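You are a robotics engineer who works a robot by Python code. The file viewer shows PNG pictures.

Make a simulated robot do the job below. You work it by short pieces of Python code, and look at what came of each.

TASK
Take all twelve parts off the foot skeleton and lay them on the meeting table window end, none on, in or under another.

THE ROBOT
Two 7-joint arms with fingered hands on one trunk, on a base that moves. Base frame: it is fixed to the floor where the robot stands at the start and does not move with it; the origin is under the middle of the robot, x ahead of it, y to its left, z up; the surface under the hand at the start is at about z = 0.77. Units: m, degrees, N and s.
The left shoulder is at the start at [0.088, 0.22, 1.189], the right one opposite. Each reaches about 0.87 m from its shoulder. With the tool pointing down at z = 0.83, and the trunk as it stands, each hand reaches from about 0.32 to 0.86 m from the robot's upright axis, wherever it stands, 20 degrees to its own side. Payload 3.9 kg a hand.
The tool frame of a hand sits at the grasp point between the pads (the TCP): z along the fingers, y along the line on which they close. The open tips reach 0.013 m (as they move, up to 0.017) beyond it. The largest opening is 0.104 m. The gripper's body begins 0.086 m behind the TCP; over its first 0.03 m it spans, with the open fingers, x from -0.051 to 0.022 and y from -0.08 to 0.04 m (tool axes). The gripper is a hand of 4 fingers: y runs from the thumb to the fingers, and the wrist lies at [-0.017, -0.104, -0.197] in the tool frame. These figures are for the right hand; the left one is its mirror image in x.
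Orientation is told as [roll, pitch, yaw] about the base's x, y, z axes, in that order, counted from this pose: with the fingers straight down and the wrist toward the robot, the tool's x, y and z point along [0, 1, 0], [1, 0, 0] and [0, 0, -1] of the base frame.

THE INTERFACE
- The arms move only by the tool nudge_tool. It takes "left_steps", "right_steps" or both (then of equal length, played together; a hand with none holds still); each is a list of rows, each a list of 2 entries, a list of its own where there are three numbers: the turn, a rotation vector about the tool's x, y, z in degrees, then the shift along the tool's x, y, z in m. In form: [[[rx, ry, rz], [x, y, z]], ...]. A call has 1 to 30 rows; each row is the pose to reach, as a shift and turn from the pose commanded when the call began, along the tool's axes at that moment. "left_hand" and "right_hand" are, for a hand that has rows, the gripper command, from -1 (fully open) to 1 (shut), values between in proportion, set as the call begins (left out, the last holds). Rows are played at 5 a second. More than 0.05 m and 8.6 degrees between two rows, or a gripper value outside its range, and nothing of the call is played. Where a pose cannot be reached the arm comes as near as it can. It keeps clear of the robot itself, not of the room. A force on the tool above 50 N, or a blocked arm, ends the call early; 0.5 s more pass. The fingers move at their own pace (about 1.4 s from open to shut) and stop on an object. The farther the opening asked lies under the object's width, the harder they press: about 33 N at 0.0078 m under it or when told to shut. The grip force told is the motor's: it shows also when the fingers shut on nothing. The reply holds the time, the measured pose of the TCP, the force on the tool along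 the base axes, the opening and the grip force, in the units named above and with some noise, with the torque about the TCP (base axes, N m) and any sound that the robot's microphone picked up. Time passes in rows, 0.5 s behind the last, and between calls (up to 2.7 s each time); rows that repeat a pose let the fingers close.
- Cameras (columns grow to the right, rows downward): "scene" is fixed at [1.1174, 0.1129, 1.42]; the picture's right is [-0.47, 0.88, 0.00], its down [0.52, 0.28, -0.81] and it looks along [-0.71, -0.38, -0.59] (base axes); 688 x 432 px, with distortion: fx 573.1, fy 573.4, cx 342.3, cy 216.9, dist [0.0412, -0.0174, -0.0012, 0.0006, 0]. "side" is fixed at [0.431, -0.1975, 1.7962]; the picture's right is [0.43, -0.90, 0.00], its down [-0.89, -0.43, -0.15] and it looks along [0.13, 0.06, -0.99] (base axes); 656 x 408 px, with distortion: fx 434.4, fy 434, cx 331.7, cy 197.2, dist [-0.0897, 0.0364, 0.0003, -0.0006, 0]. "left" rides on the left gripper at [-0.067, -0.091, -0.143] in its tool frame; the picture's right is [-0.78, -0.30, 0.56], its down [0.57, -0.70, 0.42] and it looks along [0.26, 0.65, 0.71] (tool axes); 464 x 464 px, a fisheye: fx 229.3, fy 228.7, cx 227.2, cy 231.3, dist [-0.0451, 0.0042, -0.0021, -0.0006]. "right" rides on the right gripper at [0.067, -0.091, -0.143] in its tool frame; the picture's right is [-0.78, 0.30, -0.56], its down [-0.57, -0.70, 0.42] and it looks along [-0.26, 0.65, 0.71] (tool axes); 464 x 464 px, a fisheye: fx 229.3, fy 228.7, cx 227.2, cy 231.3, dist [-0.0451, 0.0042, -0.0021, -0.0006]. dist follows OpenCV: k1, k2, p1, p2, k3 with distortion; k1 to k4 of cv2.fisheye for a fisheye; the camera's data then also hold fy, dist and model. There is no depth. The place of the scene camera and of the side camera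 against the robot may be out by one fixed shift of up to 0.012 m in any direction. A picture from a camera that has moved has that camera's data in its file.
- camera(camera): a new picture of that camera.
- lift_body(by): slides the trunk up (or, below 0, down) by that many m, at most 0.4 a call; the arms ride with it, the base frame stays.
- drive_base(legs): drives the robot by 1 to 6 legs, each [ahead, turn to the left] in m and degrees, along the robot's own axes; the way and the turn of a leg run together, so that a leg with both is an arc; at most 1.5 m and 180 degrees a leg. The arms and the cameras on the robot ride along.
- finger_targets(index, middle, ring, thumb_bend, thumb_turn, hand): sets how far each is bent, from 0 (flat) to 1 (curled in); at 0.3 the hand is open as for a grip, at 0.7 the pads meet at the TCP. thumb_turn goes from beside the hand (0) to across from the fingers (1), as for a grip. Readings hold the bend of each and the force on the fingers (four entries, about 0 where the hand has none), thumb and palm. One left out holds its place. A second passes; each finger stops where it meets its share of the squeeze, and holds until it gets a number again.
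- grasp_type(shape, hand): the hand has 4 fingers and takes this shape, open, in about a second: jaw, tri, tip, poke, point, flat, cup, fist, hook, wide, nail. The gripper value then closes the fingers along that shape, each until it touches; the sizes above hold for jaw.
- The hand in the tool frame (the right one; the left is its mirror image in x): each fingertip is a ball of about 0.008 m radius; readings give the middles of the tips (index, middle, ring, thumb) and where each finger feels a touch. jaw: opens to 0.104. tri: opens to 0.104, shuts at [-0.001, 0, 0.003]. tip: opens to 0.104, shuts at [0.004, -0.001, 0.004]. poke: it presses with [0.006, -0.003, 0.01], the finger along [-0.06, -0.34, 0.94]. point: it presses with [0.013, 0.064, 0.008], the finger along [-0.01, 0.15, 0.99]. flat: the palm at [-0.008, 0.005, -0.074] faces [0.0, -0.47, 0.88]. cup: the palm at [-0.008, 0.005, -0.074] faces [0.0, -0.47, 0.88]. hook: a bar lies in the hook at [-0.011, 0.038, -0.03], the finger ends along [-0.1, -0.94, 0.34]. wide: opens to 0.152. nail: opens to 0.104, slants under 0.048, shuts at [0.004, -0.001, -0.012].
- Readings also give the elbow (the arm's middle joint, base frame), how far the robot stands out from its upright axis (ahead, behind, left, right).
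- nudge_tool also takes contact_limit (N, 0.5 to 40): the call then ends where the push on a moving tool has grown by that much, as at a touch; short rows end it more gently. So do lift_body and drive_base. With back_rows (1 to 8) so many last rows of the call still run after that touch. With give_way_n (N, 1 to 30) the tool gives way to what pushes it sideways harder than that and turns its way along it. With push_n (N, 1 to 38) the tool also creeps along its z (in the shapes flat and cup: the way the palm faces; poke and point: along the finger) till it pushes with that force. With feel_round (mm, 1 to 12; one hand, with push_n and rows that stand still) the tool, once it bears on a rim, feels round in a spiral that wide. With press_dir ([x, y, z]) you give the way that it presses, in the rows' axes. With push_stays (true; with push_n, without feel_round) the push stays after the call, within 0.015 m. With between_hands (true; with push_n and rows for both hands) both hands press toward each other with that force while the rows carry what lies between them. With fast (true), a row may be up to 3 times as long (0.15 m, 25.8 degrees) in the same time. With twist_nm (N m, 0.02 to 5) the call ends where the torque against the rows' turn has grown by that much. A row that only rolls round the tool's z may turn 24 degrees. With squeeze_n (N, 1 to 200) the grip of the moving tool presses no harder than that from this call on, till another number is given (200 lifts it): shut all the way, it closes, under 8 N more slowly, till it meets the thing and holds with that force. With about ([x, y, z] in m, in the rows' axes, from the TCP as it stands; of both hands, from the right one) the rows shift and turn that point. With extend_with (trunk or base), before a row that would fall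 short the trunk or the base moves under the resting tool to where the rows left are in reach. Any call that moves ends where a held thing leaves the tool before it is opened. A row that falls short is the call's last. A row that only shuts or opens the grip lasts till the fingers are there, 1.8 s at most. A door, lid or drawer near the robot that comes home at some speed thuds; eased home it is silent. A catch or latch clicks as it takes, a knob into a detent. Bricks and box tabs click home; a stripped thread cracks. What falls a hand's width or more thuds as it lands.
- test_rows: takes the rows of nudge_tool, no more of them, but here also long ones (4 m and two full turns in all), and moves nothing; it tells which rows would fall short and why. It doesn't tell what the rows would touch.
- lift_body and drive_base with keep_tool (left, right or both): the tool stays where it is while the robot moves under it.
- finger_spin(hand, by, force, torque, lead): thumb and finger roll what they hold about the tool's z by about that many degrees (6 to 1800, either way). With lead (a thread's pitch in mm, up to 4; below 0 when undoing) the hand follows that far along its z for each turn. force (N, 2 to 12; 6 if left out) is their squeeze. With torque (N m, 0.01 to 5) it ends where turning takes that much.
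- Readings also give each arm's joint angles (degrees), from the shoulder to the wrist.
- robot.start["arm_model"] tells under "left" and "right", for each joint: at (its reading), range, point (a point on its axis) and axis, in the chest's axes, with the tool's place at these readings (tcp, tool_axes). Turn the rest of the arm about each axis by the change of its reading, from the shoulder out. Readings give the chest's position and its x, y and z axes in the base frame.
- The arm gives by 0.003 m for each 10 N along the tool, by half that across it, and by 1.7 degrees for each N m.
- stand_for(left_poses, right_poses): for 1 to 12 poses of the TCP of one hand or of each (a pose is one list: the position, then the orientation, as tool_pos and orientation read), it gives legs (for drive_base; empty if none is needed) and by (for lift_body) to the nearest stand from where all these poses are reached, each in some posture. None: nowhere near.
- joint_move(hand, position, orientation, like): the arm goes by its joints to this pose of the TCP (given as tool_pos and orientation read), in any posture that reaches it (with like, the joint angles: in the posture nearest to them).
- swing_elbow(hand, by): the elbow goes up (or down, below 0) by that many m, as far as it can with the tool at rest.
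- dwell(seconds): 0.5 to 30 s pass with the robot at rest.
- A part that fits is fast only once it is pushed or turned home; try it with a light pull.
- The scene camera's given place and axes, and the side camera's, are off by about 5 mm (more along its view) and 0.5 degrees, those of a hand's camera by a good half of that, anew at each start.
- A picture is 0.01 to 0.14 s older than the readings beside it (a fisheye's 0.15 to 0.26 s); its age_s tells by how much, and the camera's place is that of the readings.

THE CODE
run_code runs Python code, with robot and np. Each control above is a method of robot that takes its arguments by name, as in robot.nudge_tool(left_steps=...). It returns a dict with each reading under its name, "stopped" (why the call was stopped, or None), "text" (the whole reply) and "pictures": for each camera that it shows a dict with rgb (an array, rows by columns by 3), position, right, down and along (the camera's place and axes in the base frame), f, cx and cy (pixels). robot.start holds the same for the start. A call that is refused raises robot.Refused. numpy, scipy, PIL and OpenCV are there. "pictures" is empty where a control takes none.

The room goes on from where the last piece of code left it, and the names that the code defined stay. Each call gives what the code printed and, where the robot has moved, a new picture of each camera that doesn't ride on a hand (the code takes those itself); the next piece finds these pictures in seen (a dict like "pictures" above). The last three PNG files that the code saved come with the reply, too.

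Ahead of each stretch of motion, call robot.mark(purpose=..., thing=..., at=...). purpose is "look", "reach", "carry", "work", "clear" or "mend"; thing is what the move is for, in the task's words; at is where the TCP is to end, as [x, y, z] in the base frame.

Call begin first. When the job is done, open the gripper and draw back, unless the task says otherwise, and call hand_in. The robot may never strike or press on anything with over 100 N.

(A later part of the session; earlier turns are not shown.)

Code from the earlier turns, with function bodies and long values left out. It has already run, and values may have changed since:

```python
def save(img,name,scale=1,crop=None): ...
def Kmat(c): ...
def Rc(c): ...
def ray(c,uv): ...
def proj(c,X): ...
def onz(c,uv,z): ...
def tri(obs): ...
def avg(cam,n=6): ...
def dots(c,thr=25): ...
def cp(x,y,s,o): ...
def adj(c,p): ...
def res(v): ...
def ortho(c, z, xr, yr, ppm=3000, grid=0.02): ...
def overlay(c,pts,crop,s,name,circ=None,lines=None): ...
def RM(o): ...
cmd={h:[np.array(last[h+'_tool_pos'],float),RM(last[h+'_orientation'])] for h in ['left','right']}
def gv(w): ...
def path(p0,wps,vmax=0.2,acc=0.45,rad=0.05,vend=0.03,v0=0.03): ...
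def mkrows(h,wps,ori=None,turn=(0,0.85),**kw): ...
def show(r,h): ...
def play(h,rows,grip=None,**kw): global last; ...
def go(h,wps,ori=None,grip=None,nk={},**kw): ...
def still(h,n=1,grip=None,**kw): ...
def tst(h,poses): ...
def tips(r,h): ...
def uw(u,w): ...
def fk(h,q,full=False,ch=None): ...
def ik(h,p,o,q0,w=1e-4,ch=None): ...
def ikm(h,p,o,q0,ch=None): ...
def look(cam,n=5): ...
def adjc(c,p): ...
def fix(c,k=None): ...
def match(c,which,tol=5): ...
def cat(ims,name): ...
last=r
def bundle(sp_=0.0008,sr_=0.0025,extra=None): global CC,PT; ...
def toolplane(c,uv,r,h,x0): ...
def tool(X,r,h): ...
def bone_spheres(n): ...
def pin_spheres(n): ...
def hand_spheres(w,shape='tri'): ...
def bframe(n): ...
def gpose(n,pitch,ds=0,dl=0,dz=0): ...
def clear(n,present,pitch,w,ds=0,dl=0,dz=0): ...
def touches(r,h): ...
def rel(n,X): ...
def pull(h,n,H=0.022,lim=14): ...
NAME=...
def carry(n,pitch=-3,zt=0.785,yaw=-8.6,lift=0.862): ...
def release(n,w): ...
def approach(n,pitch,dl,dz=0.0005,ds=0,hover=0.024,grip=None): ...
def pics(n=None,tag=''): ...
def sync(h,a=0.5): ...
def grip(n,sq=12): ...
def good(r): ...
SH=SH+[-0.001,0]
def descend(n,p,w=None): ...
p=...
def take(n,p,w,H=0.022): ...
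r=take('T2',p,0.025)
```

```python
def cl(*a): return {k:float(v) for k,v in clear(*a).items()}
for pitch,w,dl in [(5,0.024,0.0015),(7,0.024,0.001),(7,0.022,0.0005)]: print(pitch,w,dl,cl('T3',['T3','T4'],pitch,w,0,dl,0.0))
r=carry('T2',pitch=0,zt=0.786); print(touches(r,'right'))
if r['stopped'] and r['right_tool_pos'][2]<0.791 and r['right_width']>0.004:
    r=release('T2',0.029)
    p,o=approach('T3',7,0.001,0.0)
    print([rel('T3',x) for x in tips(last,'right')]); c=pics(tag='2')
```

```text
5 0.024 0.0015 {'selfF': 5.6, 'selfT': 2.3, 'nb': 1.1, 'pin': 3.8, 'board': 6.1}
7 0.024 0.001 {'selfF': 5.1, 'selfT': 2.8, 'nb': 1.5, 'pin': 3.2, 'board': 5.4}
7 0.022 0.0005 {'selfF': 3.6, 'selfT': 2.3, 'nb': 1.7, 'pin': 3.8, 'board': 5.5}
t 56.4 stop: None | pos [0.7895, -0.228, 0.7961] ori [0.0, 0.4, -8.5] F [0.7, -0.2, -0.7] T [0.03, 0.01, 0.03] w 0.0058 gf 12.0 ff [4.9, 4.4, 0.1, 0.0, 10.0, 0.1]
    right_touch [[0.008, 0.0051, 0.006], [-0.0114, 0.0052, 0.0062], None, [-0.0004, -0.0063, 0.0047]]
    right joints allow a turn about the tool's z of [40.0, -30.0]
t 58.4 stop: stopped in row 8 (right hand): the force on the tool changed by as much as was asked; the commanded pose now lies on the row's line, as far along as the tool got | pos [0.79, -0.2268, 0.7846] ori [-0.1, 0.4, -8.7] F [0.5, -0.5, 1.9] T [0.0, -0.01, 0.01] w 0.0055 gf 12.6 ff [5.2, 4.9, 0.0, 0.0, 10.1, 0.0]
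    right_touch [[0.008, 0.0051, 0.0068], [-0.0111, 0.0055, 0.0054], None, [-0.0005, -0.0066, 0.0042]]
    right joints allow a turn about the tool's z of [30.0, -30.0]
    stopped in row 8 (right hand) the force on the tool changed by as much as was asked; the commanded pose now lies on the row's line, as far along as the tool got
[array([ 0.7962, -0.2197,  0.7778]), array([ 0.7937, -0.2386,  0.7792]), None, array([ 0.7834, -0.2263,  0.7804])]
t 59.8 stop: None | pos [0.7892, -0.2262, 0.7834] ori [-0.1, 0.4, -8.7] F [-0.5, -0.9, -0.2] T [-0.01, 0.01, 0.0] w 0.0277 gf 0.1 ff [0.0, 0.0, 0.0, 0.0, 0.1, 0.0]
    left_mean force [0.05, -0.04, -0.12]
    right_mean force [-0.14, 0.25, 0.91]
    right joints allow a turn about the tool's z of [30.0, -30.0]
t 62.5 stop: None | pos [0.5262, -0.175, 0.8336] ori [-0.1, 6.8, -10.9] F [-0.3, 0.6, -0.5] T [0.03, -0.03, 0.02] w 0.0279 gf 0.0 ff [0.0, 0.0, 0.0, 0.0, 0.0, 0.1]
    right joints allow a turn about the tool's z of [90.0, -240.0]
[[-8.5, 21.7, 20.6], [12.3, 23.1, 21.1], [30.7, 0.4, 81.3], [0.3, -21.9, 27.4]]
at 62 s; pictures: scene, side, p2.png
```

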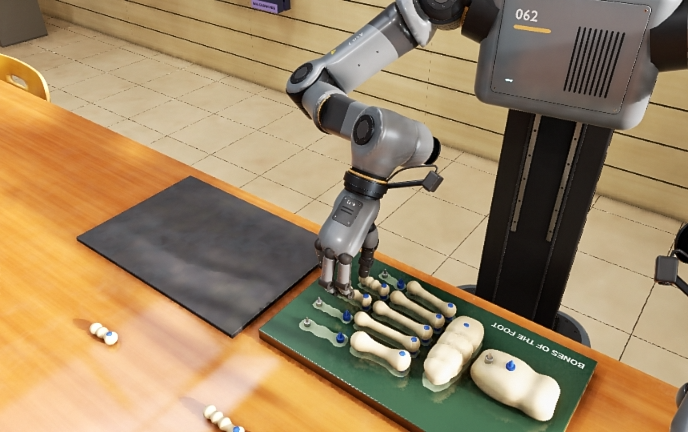

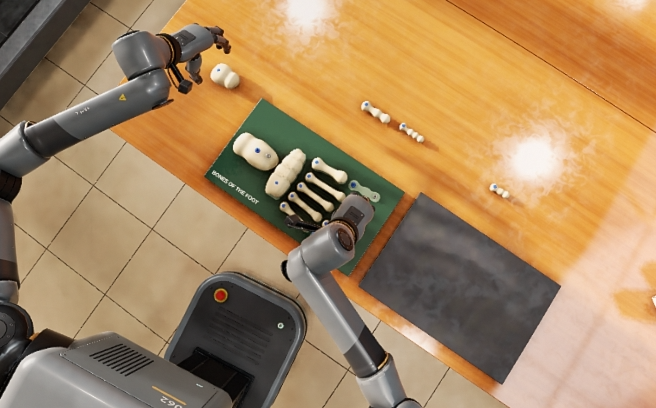

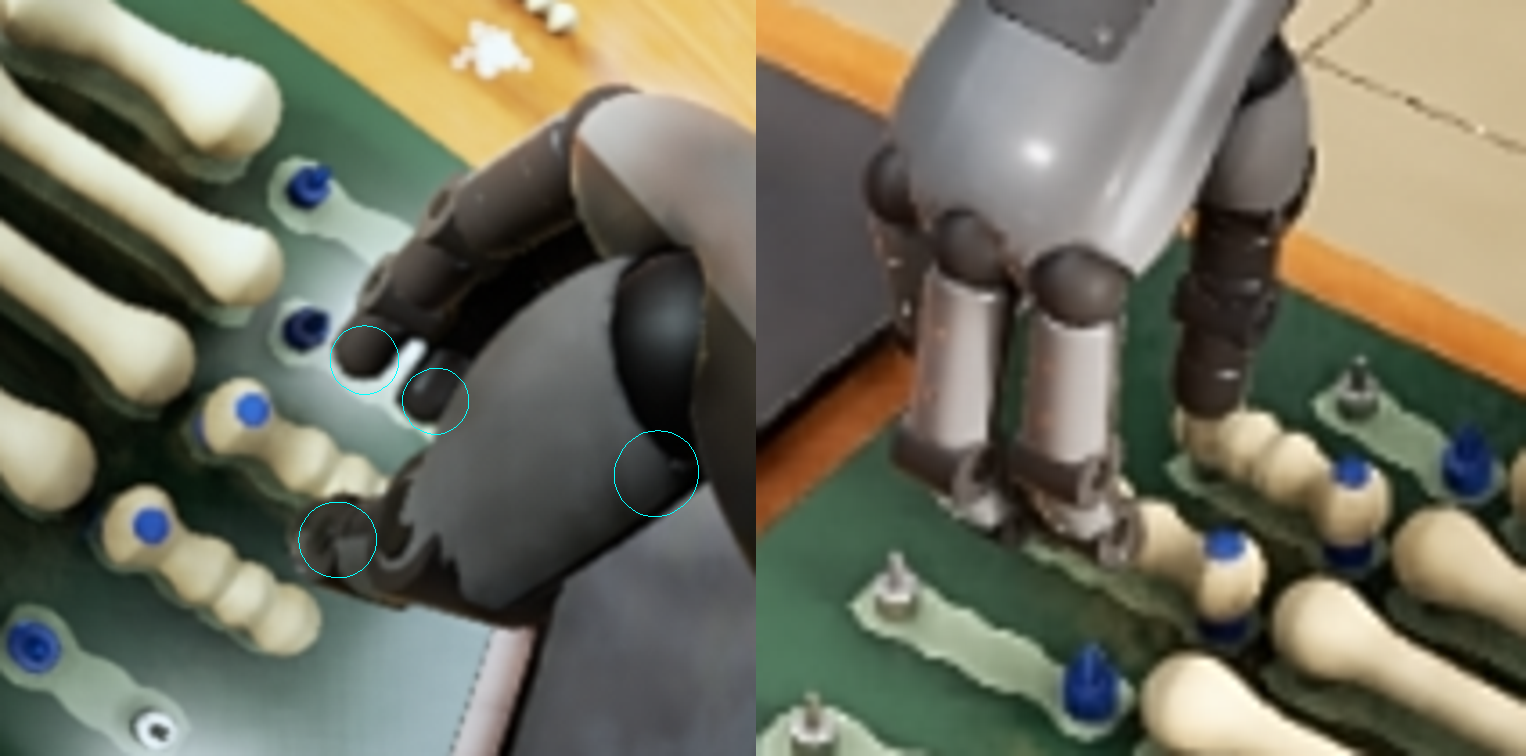

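```python
r=take('T3',p,0.023)
```

```text
t 64.0 stop: None | pos [0.528, -0.1736, 0.8088] ori [-0.1, 6.8, -10.9] F [0.5, -0.1, 0.2] T [0.01, 0.0, -0.01] w 0.0203 gf 0.1 ff [0.0, 0.0, 0.1, 0.0, 0.0, 0.1]
    right joints allow a turn about the tool's z of [40.0, -240.0]
  tips [[-8.6, 21.0, -3.7], [9.9, 19.9, -3.8], [-0.7, -18.1, 1.5]] touch [None, None, None, None] None
t 65.1 stop: None | pos [0.5275, -0.1734, 0.8088] ori [-0.1, 6.8, -10.9] F [-1.3, 0.4, 1.5] T [0.0, 0.02, 0.01] w 0.0064 gf 11.9 ff [5.0, 4.1, 0.0, 0.0, 10.1, 0.0]
    left_mean force [0.0, 0.07, 0.02]
    right_mean force [-0.25, 0.14, 0.35]
    right_touch [[0.0082, 0.0049, 0.0024], [-0.0111, 0.006, 0.003], None, [0.0002, -0.0063, 0.0045]]
    right joints allow a turn about the tool's z of [40.0, -240.0]
  tips [[-9.8, 11.2, -2.6], [10.2, 11.8, -3.1], [-1.3, -11.0, 0.6]] touch [[-9.4, 6.1, -0.5], [9.9, 7.1, -1.2], None, [-1.4, -5.3, -1.3]] [[0.0082, 0.0049, 0.0024], [-0.0111, 0.006, 0.003], None, [0.0002, -0.0063, 0.0045]]
t 66.5 stop: None | pos [0.5278, -0.1731, 0.8324] ori [0.0, 6.6, -11.1] F [-0.6, -0.2, 0.8] T [-0.02, 0.0, -0.04] w 0.0061 gf 12.0 ff [6.4, 5.0, 0.0, 0.1, 11.3, 0.0]
    right_touch [[0.0081, 0.0044, 0.0029], [-0.0103, 0.0064, 0.003], None, [-0.0003, -0.0072, 0.0044]]
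    right joints allow a turn about the tool's z of [90.0, -240.0]
[[0.0081, 0.0044, 0.0029], [-0.0103, 0.0064, 0.003], None, [-0.0003, -0.0072, 0.0044]]
at 67 s; pictures: scene, side, p1.png, p2.png
```

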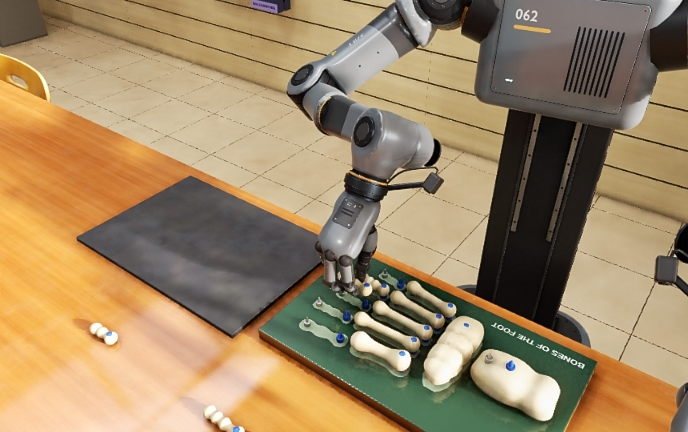

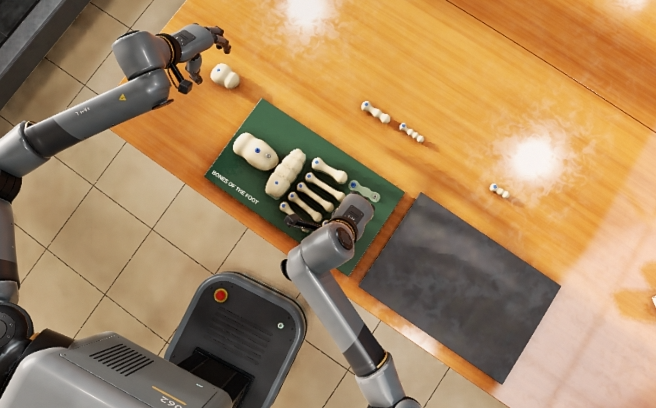

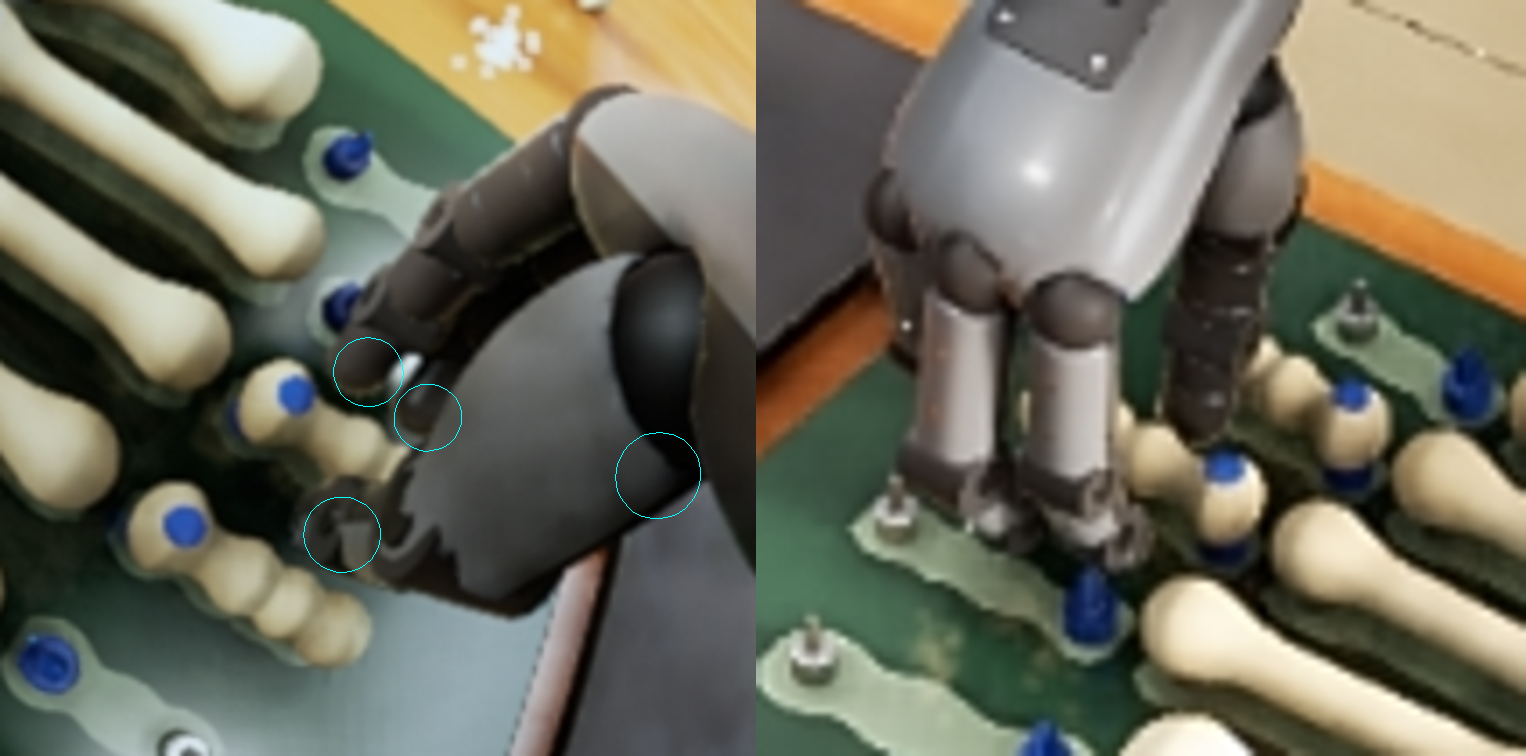

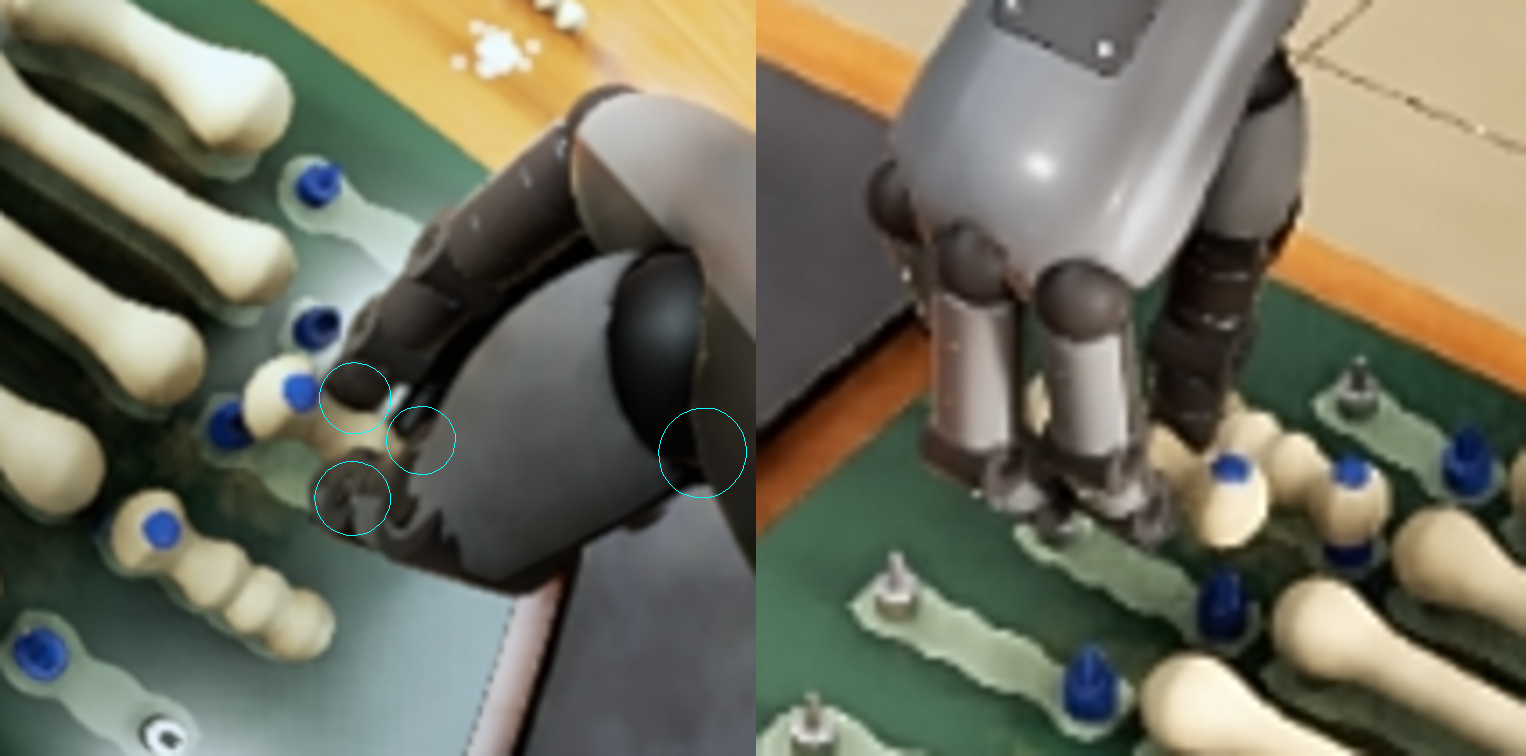

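```python
def placed(r,zmax): return bool(r['stopped']) and 'force' in r['stopped'] and r['right_tool_pos'][2]<zmax and r['right_width']>0.004
print(cl('T4',['T4'],0,0.027,0,0,0.0))
r=carry('T3',pitch=0,zt=0.783); print(touches(r,'right'))
if placed(r,0.79):
    r=release('T3',0.028)
    p,o=approach('T4',0,0.0,0.0)
    if not last['stopped']: r=take('T4',p,None)
```

```text
{'selfF': 5.6, 'selfT': 5.3, 'pin': 4.6, 'board': 7.6}
t 69.1 stop: None | pos [0.7779, -0.314, 0.7941] ori [0.1, -0.2, -8.9] F [0.3, -0.6, 0.6] T [-0.02, 0.01, -0.03] w 0.0053 gf 11.9 ff [6.4, 4.4, 0.0, 0.1, 10.9, 0.1]
    right_touch [[0.0081, 0.005, 0.0033], [-0.011, 0.0045, 0.0033], None, [0.0, -0.0068, 0.0038]]
    right joints allow a turn about the tool's z of [50.0, -30.0]
t 71.1 stop: stopped in row 7 (right hand): the force on the tool changed by as much as was asked; the commanded pose now lies on the row's line, as far along as the tool got | pos [0.7774, -0.3145, 0.7824] ori [0.1, -0.2, -8.9] F [0.3, 0.1, -0.2] T [0.03, -0.04, 0.0] w 0.0052 gf 11.9 ff [6.7, 4.6, 0.0, 0.0, 11.4, 0.0]
    right_touch [[0.0075, 0.006, 0.004], [-0.0107, 0.005, 0.0031], None, [-0.0004, -0.0062, 0.0035]]
    right joints allow a turn about the tool's z of [50.0, -30.0]
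    stopped in row 7 (right hand) the force on the tool changed by as much as was asked; the commanded pose now lies on the row's line, as far along as the tool got
[array([ 0.7845, -0.308 ,  0.7784]), array([ 0.7807, -0.3258,  0.7793]), None, array([ 0.7712, -0.3139,  0.7789])]
t 72.8 stop: None | pos [0.7775, -0.3145, 0.782] ori [0.1, -0.2, -9.0] F [0.0, -0.6, 0.0] T [-0.03, -0.03, -0.01] w 0.0255 gf 0.1 ff [0.0, 0.0, 0.0, 0.0, 0.1, 0.0]
    left_mean force [-0.07, 0.01, -0.07]
    right_mean force [0.17, -0.18, 0.57]
    right joints allow a turn about the tool's z of [50.0, -30.0]
t 75.6 stop: None | pos [0.4895, -0.1564, 0.8338] ori [-0.1, -0.1, -13.2] F [0.0, -0.2, 0.2] T [0.01, 0.0, -0.04] w 0.0284 gf 0.1 ff [0.1, 0.1, 0.0, 0.1, 0.1, 0.1]
    right joints allow a turn about the tool's z of [30.0, -260.0]
t 77.2 stop: None | pos [0.4911, -0.1576, 0.8086] ori [-0.1, -0.1, -13.2] F [0.3, -0.7, 0.3] T [0.01, -0.03, -0.01] w 0.0284 gf 0.2 ff [0.1, 0.1, 0.0, 0.1, 0.1, 0.0]
    right joints allow a turn about the tool's z of [30.0, -260.0]
  tips [[-7.9, 22.0, -1.2], [12.6, 21.6, -1.6], [0.9, -22.2, -0.4]] touch [None, None, None, None] None
t 78.9 stop: None | pos [0.4918, -0.1572, 0.8102] ori [0.0, -0.1, -13.2] F [2.3, -0.2, 2.2] T [-0.05, -0.05, 0.02] w 0.0066 gf 11.7 ff [6.5, 6.5, 0.1, 0.0, 9.3, 0.0]
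    left_mean force [0.09, 0.1, 0.16]
    right_mean force [0.85, -0.04, 0.3]
    right_touch [[0.0076, 0.0047, 0.0059], [-0.0106, 0.0051, 0.0061], None, [0.0004, -0.0084, 0.0046]]
    right joints allow a turn about the tool's z of [30.0, -260.0]
  tips [[-7.8, 10.0, 0.6], [11.0, 10.7, -0.2], [1.3, -12.0, 1.4]] touch [[-7.1, 5.4, -1.8], [11.1, 5.9, -2.0], None, [0.2, -7.7, -0.6]] [[0.0076, 0.0047, 0.0059], [-0.0106, 0.0051, 0.0061], None, [0.0004, -0.0084, 0.0046]]
t 80.3 stop: None | pos [0.4905, -0.1575, 0.831] ori [0.0, -0.1, -13.2] F [0.2, -0.3, -0.7] T [0.01, -0.01, 0.03] w 0.0061 gf 11.6 ff [5.5, 4.7, 0.1, 0.1, 10.8, 0.1]
    right_touch [[0.0078, 0.0046, 0.0064], [-0.0107, 0.0038, 0.0056], None, [-0.0004, -0.0083, 0.005]]
    right joints allow a turn about the tool's z of [30.0, -260.0]
[[0.0078, 0.0046, 0.0064], [-0.0107, 0.0038, 0.0056], None, [-0.0004, -0.0083, 0.005]]
at 80 s; pictures: scene, side, p1.png, p2.png
```

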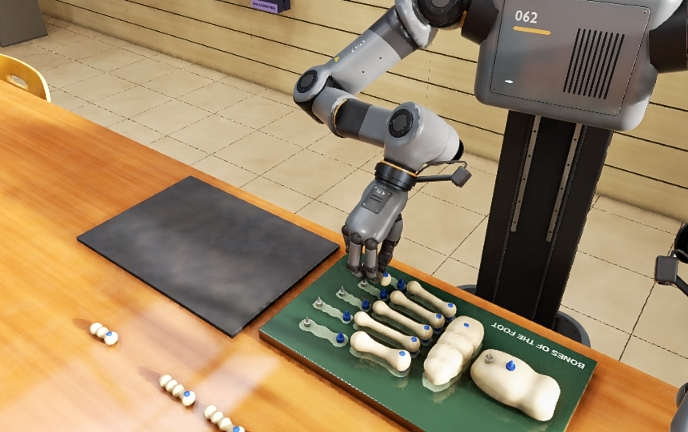

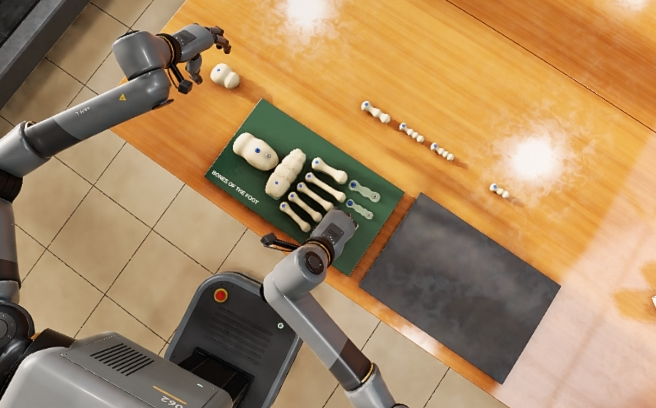

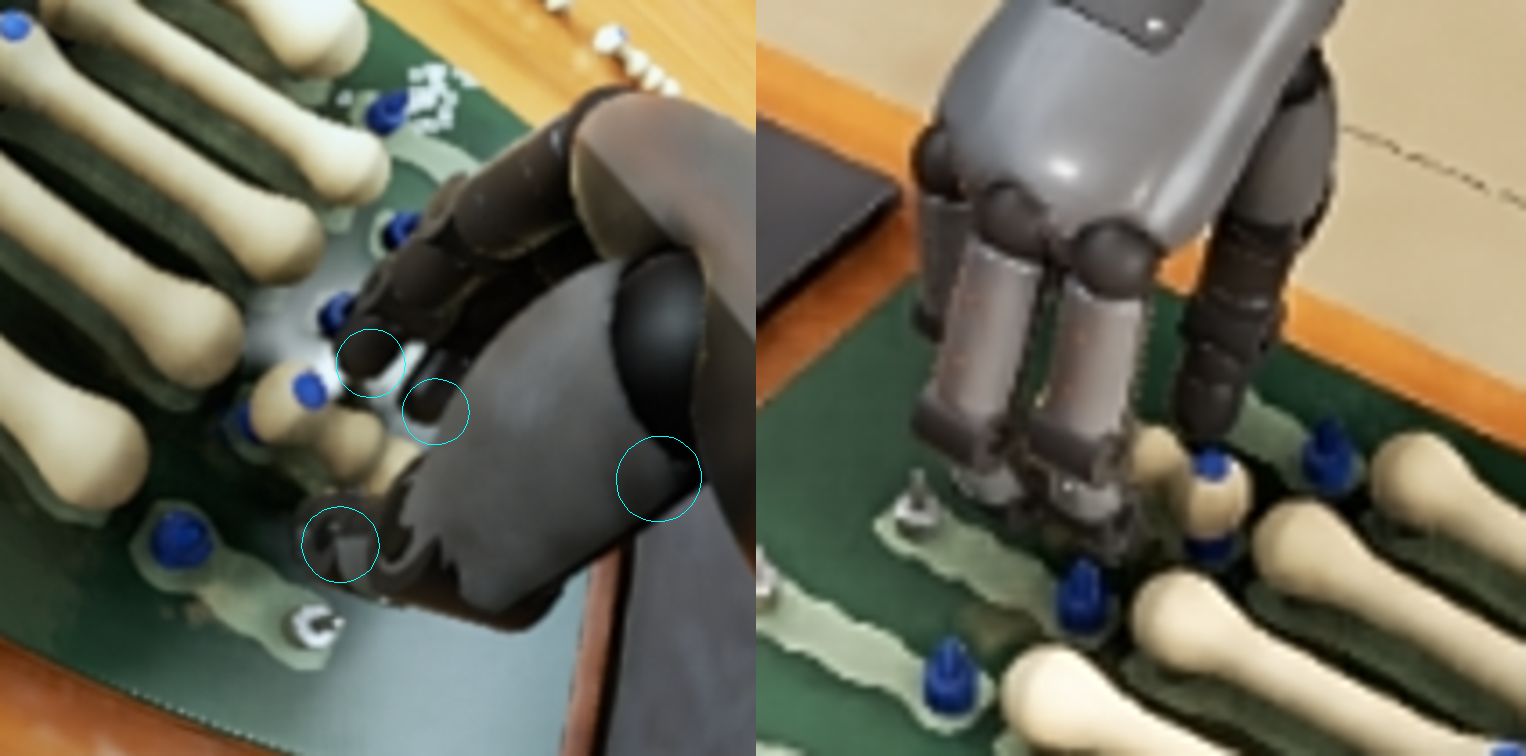

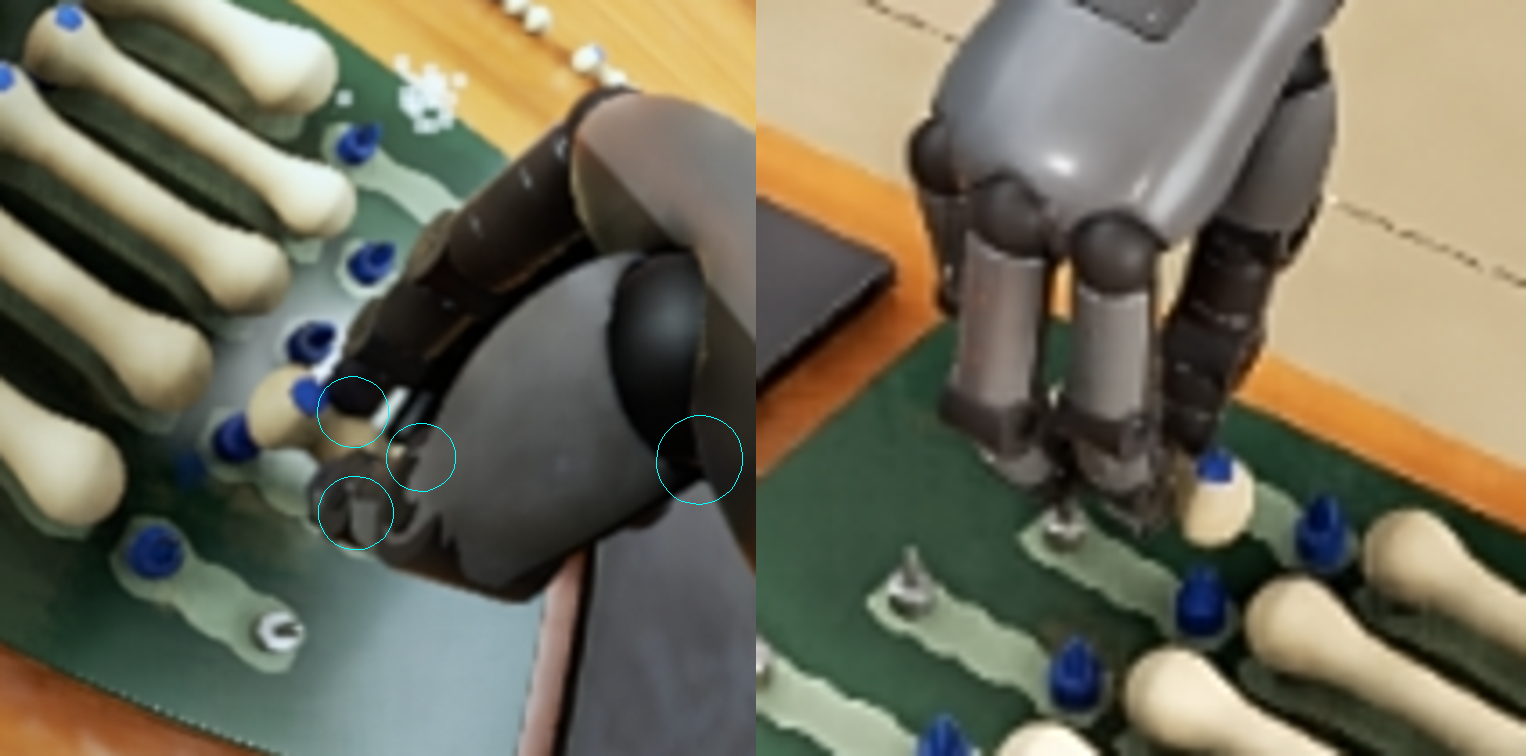

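```python
MS=['M1','M2','M3','M4','M5']
for pitch,w,dl in [(10,0.030,0.002),(12,0.030,0.0015),(12,0.032,0.002)]: print(pitch,w,dl,cl('M1',MS,pitch,w,0,dl,-0.001))
for n in ['M2','M3','M4']:
    for pitch,w,dl in [(12,0.022,0.002),(14,0.022,0.0015),(14,0.020,0.0005),(16,0.022,0.001)]: print(n,pitch,w,dl,cl(n,MS[MS.index(n):],pitch,w,0,dl,-0.0005))
r=carry('T4',pitch=0,zt=0.784); print(touches(r,'right'))
if placed(r,0.79):
    r=release('T4',0.031)
    p,o=approach('M1',11,0.0015,-0.001,hover=0.026)
    print([rel('M1',x) for x in tips(last,'right')]); c=pics(tag='2')
```

```text
10 0.03 0.002 {'selfF': 6.8, 'selfT': 3.7, 'nb': 3.2, 'pin': 47.2, 'board': 5.4}
12 0.03 0.0015 {'selfF': 6.3, 'selfT': 4.1, 'nb': 3.4, 'pin': 46.8, 'board': 4.7}
12 0.032 0.002 {'selfF': 7.7, 'selfT': 4.6, 'nb': 3.2, 'pin': 47.4, 'board': 4.5}
M2 12 0.022 0.002 {'selfF': 6.8, 'selfT': 2.6, 'nb': 1.9, 'pin': 0.9, 'board': 4.4}
M2 14 0.022 0.0015 {'selfF': 6.3, 'selfT': 3.1, 'nb': 2.1, 'pin': 0.3, 'board': 3.7}
M2 14 0.02 0.0005 {'selfF': 4.3, 'selfT': 3.1, 'nb': 1.9, 'pin': 1.1, 'board': 4.0}
M2 16 0.022 0.001 {'selfF': 5.8, 'selfT': 3.6, 'nb': 2.2, 'pin': -0.1, 'board': 3.1}
M3 12 0.022 0.002 {'selfF': 6.8, 'selfT': 2.7, 'nb': 1.6, 'pin': 18.7, 'board': 4.0}
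M3 14 0.022 0.0015 {'selfF': 6.3, 'selfT': 3.2, 'nb': 1.7, 'pin': 18.5, 'board': 3.3}
M3 14 0.02 0.0005 {'selfF': 4.3, 'selfT': 3.1, 'nb': 1.5, 'pin': 18.8, 'board': 3.6}
M3 16 0.022 0.001 {'selfF': 5.8, 'selfT': 3.6, 'nb': 1.8, 'pin': 18.2, 'board': 2.7}
M4 12 0.022 0.002 {'selfF': 6.8, 'selfT': 2.6, 'nb': 1.6, 'pin': 17.3, 'board': 4.1}
M4 14 0.022 0.0015 {'selfF': 6.3, 'selfT': 3.1, 'nb': 1.7, 'pin': 17.0, 'board': 3.4}
M4 14 0.02 0.0005 {'selfF': 4.3, 'selfT': 3.1, 'nb': 1.6, 'pin': 17.3, 'board': 3.7}
M4 16 0.022 0.001 {'selfF': 5.8, 'selfT': 3.6, 'nb': 1.9, 'pin': 16.7, 'board': 2.8}
t 83.3 stop: None | pos [0.7661, -0.3977, 0.7952] ori [-0.3, 0.0, -8.5] F [0.0, -0.5, 0.4] T [0.02, 0.01, 0.0] w 0.0062 gf 12.4 ff [5.3, 4.2, 0.0, 0.0, 10.0, 0.0]
    right_touch [[0.0079, 0.0056, 0.0066], [-0.0109, 0.0036, 0.006], None, [0.0002, -0.0077, 0.0049]]
    right joints allow a turn about the tool's z of [50.0, -20.0]
t 85.3 stop: stopped in row 8 (right hand): the force on the tool changed by as much as was asked; the commanded pose now lies on the row's line, as far along as the tool got | pos [0.764, -0.3961, 0.7834] ori [-0.3, 0.0, -8.5] F [0.3, 0.4, 1.2] T [-0.03, -0.03, 0.0] w 0.0062 gf 12.2 ff [5.8, 4.4, 0.0, 0.0, 10.4, 0.0]
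    right_touch [[0.008, 0.004, 0.0066], [-0.0105, 0.0043, 0.0052], None, [-0.0003, -0.0084, 0.0051]]
    right joints allow a turn about the tool's z of [50.0, -20.0]
    stopped in row 8 (right hand) the force on the tool changed by as much as was asked; the commanded pose now lies on the row's line, as far along as the tool got
[array([ 0.7691, -0.3888,  0.7768]), array([ 0.7667, -0.4071,  0.7783]), None, array([ 0.7556, -0.3952,  0.7783])]
t 86.8 stop: None | pos [0.7632, -0.3977, 0.7833] ori [-0.3, 0.0, -8.5] F [-0.3, 0.3, 0.5] T [-0.03, -0.03, -0.02] w 0.0312 gf 0.0 ff [0.1, 0.1, 0.0, 0.0, 0.0, 0.0]
    left_mean force [0.1, -0.21, -0.04]
    right_mean force [0.02, 0.1, 0.61]
    right joints allow a turn about the tool's z of [50.0, -20.0]
t 89.6 stop: None | pos [0.6147, -0.0897, 0.8407] ori [0.4, 10.8, -4.2] F [-0.4, 0.2, 0.2] T [-0.02, 0.02, -0.01] w 0.0305 gf 0.2 ff [0.0, 0.0, 0.0, 0.0, 0.1, 0.1]
    right joints allow a turn about the tool's z of [110.0, -120.0]
[[-6.9, 23.3, 23.3], [13.2, 23.3, 24.0], [31.9, 5.3, 86.4], [1.4, -22.9, 33.9]]
at 90 s; pictures: scene, side, p2.png
```

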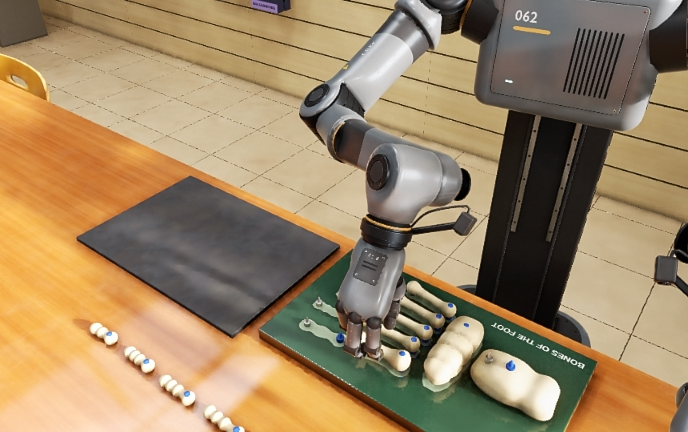

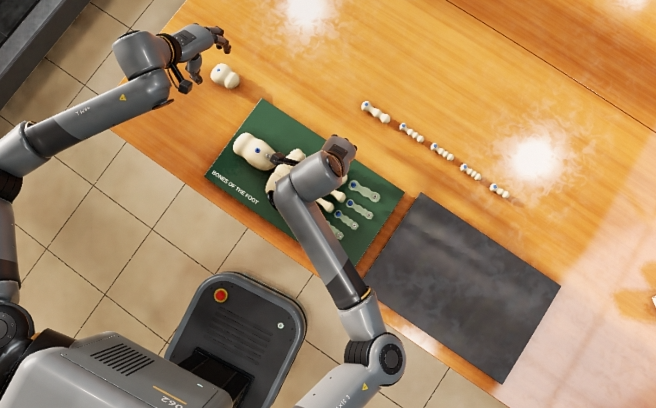

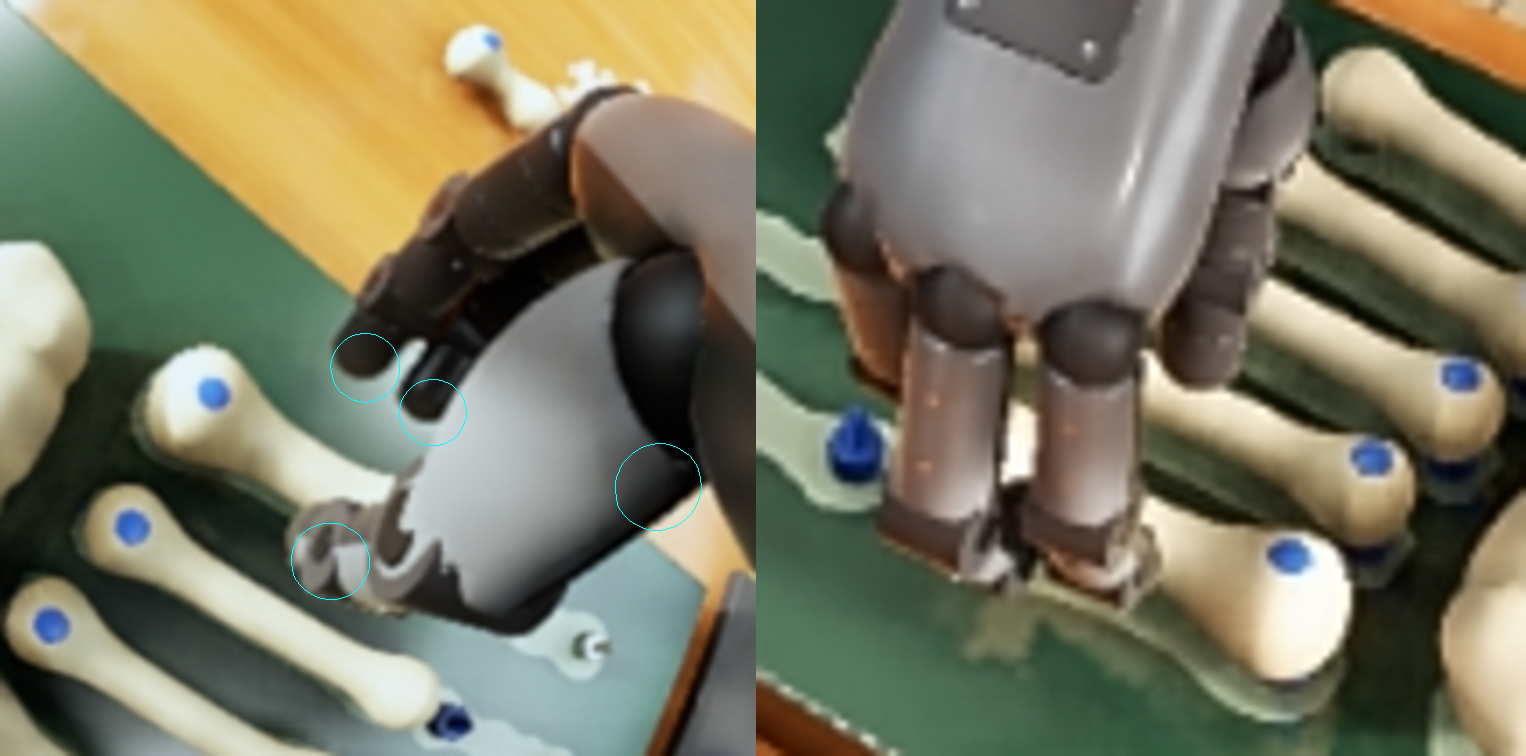

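```python
print(p,cmd['right'][0]); r=take('M1',p,None,0.024)
```

```text
[ 0.6147 -0.0882  0.8114] [ 0.6147 -0.0882  0.8374]
t 91.2 stop: None | pos [0.6147, -0.0884, 0.8107] ori [0.4, 10.9, -4.2] F [-1.3, 0.0, -0.6] T [0.02, -0.02, 0.01] w 0.0305 gf 0.0 ff [0.1, 0.0, 0.0, 0.1, 0.0, 0.0]
    right joints allow a turn about the tool's z of [100.0, -120.0]
  tips [[-8.2, 23.2, -6.7], [12.0, 23.2, -6.0], [0.1, -23.0, 4.0]] touch [None, None, None, None] None
t 92.5 stop: None | pos [0.6148, -0.0885, 0.8112] ori [0.4, 10.8, -4.2] F [0.2, -1.3, -0.5] T [-0.02, 0.04, -0.05] w 0.0106 gf 11.9 ff [4.7, 2.5, 0.0, 0.1, 7.1, 0.0]
    left_mean force [-0.09, 0.11, 0.01]
    right_mean force [0.12, -0.07, 0.03]
    right_touch [[0.0085, 0.0067, 0.004], [-0.0109, 0.0055, 0.003], None, [0.0003, -0.0105, 0.0036]]
    right joints allow a turn about the tool's z of [100.0, -120.0]
  tips [[-8.4, 12.0, -5.1], [11.0, 13.8, -3.8], [0.4, -15.4, 3.4]] touch [[-8.2, 8.2, -2.9], [11.2, 7.1, -1.8], None, [-0.1, -8.7, 0.7]] [[0.0085, 0.0067, 0.004], [-0.0109, 0.0055, 0.003], None, [0.0003, -0.0105, 0.0036]]
t 93.9 stop: None | pos [0.615, -0.0891, 0.8345] ori [0.4, 10.8, -4.1] F [-0.3, 0.1, 0.6] T [0.02, -0.04, 0.01] w 0.0089 gf 12.1 ff [6.8, 5.2, 0.1, 0.0, 12.0, 0.1]
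    right_touch [[0.0078, 0.0058, 0.0036], [-0.0111, 0.0068, 0.0021], None, [-0.0006, -0.0109, 0.0044]]
    right joints allow a turn about the tool's z of [110.0, -120.0]
[[0.0078, 0.0058, 0.0036], [-0.0111, 0.0068, 0.0021], None, [-0.0006, -0.0109, 0.0044]]
at 94 s; pictures: scene, side, p1.png, p2.png
```

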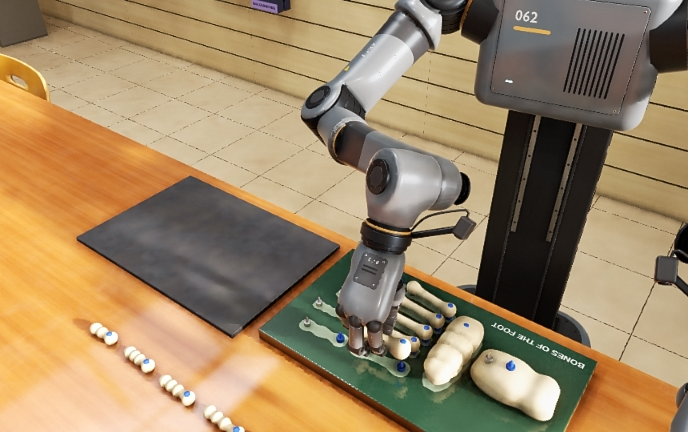

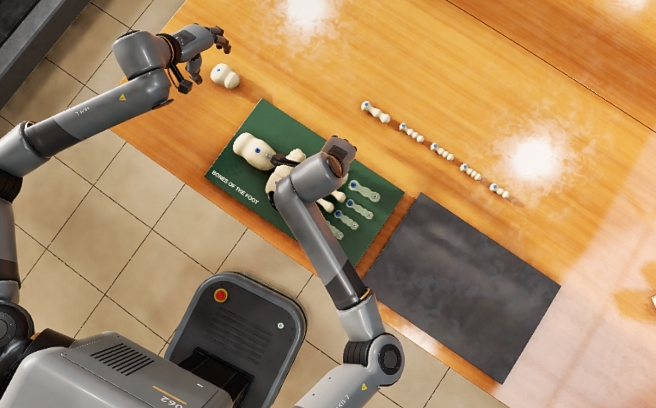

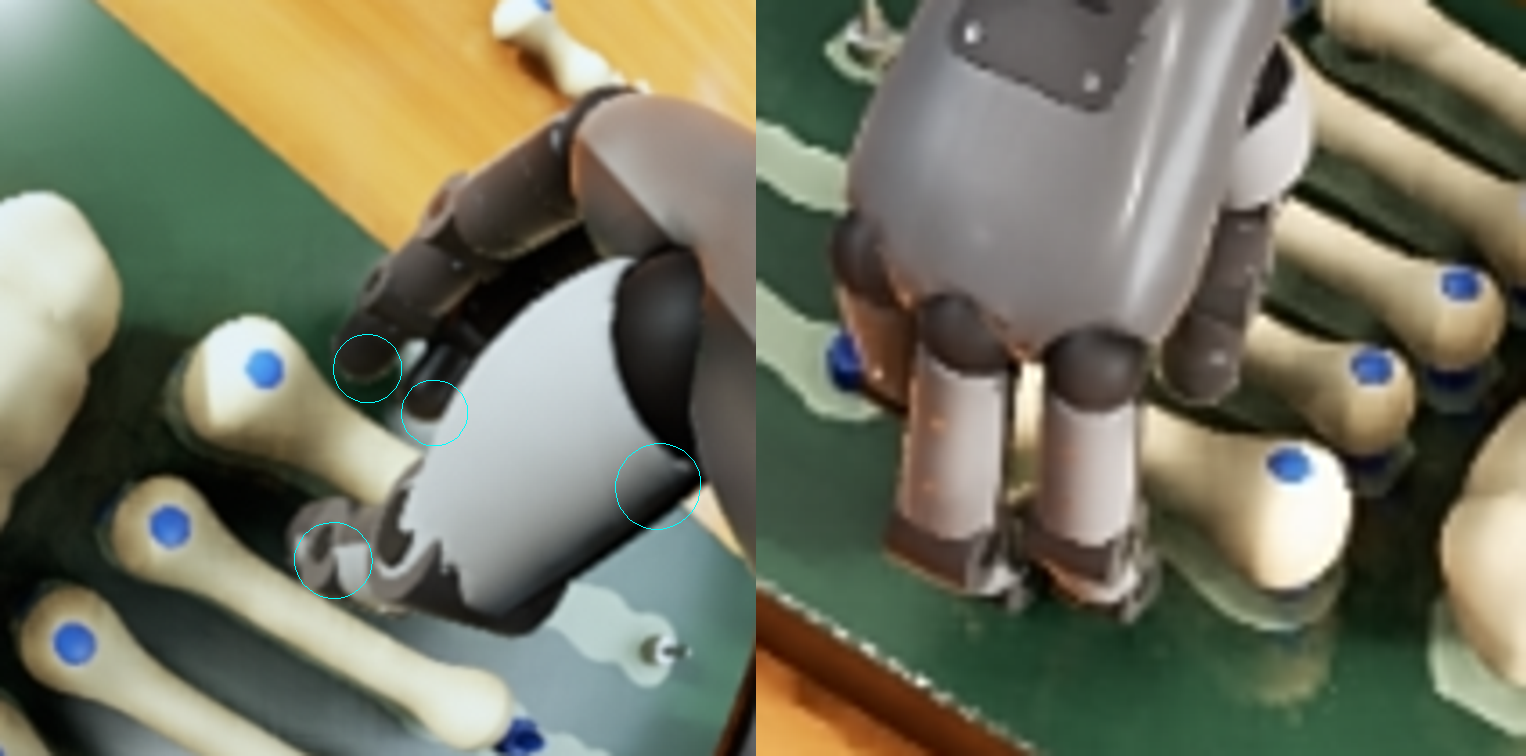

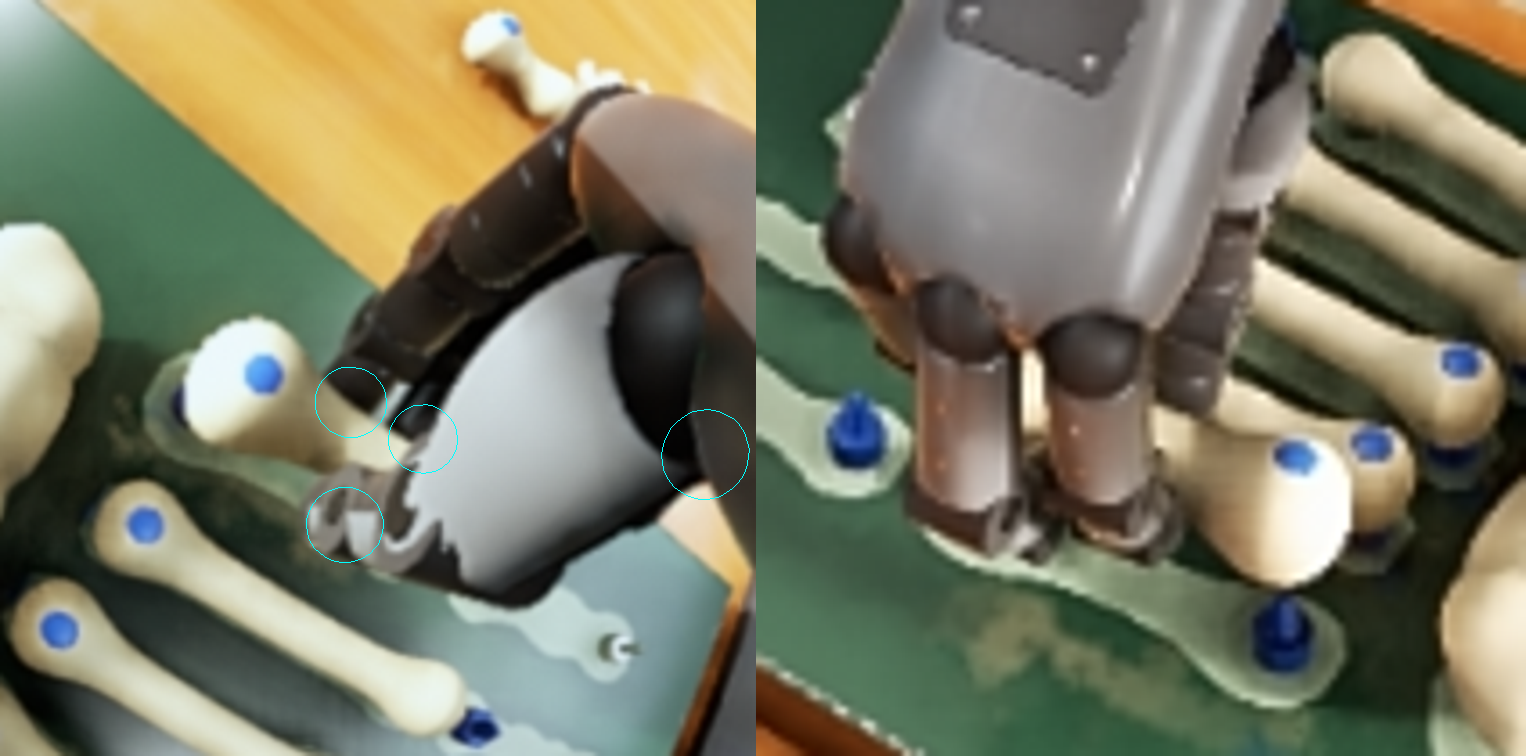

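```python
r=carry('M1',pitch=5,zt=0.787); print(touches(r,'right')); pics(tag='1')
if placed(r,0.793):
    r=release('M1',0.028)
    p,o=approach('M2',12,0.0012,-0.0005,ds=-0.003,hover=0.024)
    print(cl('M2',MS[1:],12,0.021,-0.003,0.0012,-0.0005))
    print([rel('M2',x) for x in tips(last,'right')]); c=pics(tag='2')
```

```text
t 97.1 stop: None | pos [0.6783, -0.5266, 0.7948] ori [0.1, 4.8, -8.6] F [0.8, 0.7, 0.5] T [-0.03, 0.0, -0.01] w 0.0089 gf 11.7 ff [6.9, 4.8, 0.0, 0.1, 11.5, 0.0]
    right_touch [[0.0082, 0.0064, 0.0043], [-0.0114, 0.0071, 0.0022], None, [-0.0002, -0.0102, 0.0041]]
    right joints allow a turn about the tool's z of [80.0, -20.0]
t 98.9 stop: stopped in row 7 (right hand): the force on the tool changed by as much as was asked; the commanded pose now lies on the row's line, as far along as the tool got | pos [0.6763, -0.5276, 0.7871] ori [0.1, 4.8, -8.6] F [0.3, -0.2, 1.6] T [0.06, 0.03, 0.0] w 0.0099 gf 12.0 ff [8.1, 5.0, 0.0, 0.1, 12.9, 0.1]
    right_touch [[0.0077, 0.0057, 0.0036], [-0.0109, 0.0057, 0.0026], None, [0.0002, -0.011, 0.0039]]
    right joints allow a turn about the tool's z of [80.0, -20.0]
    stopped in row 7 (right hand) the force on the tool changed by as much as was asked; the commanded pose now lies on the row's line, as far along as the tool got
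[array([ 0.6828, -0.5208,  0.783 ]), array([ 0.6801, -0.5392,  0.784 ]), None, array([ 0.6652, -0.5257,  0.7841])]
t 100.4 stop: None | pos [0.6774, -0.5272, 0.786] ori [0.1, 4.8, -8.6] F [0.0, -0.9, 0.1] T [0.02, 0.0, -0.03] w 0.0284 gf 0.0 ff [0.0, 0.0, 0.0, 0.0, 0.1, 0.0]
    left_mean force [0.24, 0.1, 0.3]
    right_mean force [-0.05, -0.03, 0.7]
    right joints allow a turn about the tool's z of [80.0, -20.0]
t 103.8 stop: None | pos [0.5741, -0.0917, 0.8356] ori [0.0, 12.3, -7.0] F [-0.2, 0.3, 0.1] T [0.01, -0.01, 0.01] w 0.0278 gf 0.1 ff [0.1, 0.0, 0.1, 0.1, 0.0, 0.1]
    right joints allow a turn about the tool's z of [130.0, -150.0]
{'selfF': 5.5, 'selfT': 2.9, 'nb': 1.4, 'pin': 3.6, 'board': 4.5}
[[-14.1, 21.0, 19.8], [6.6, 21.0, 19.8], [25.8, 5.3, 82.5], [-6.0, -23.1, 30.2]]
at 104 s; pictures: scene, side, p1.png, p2.png
```

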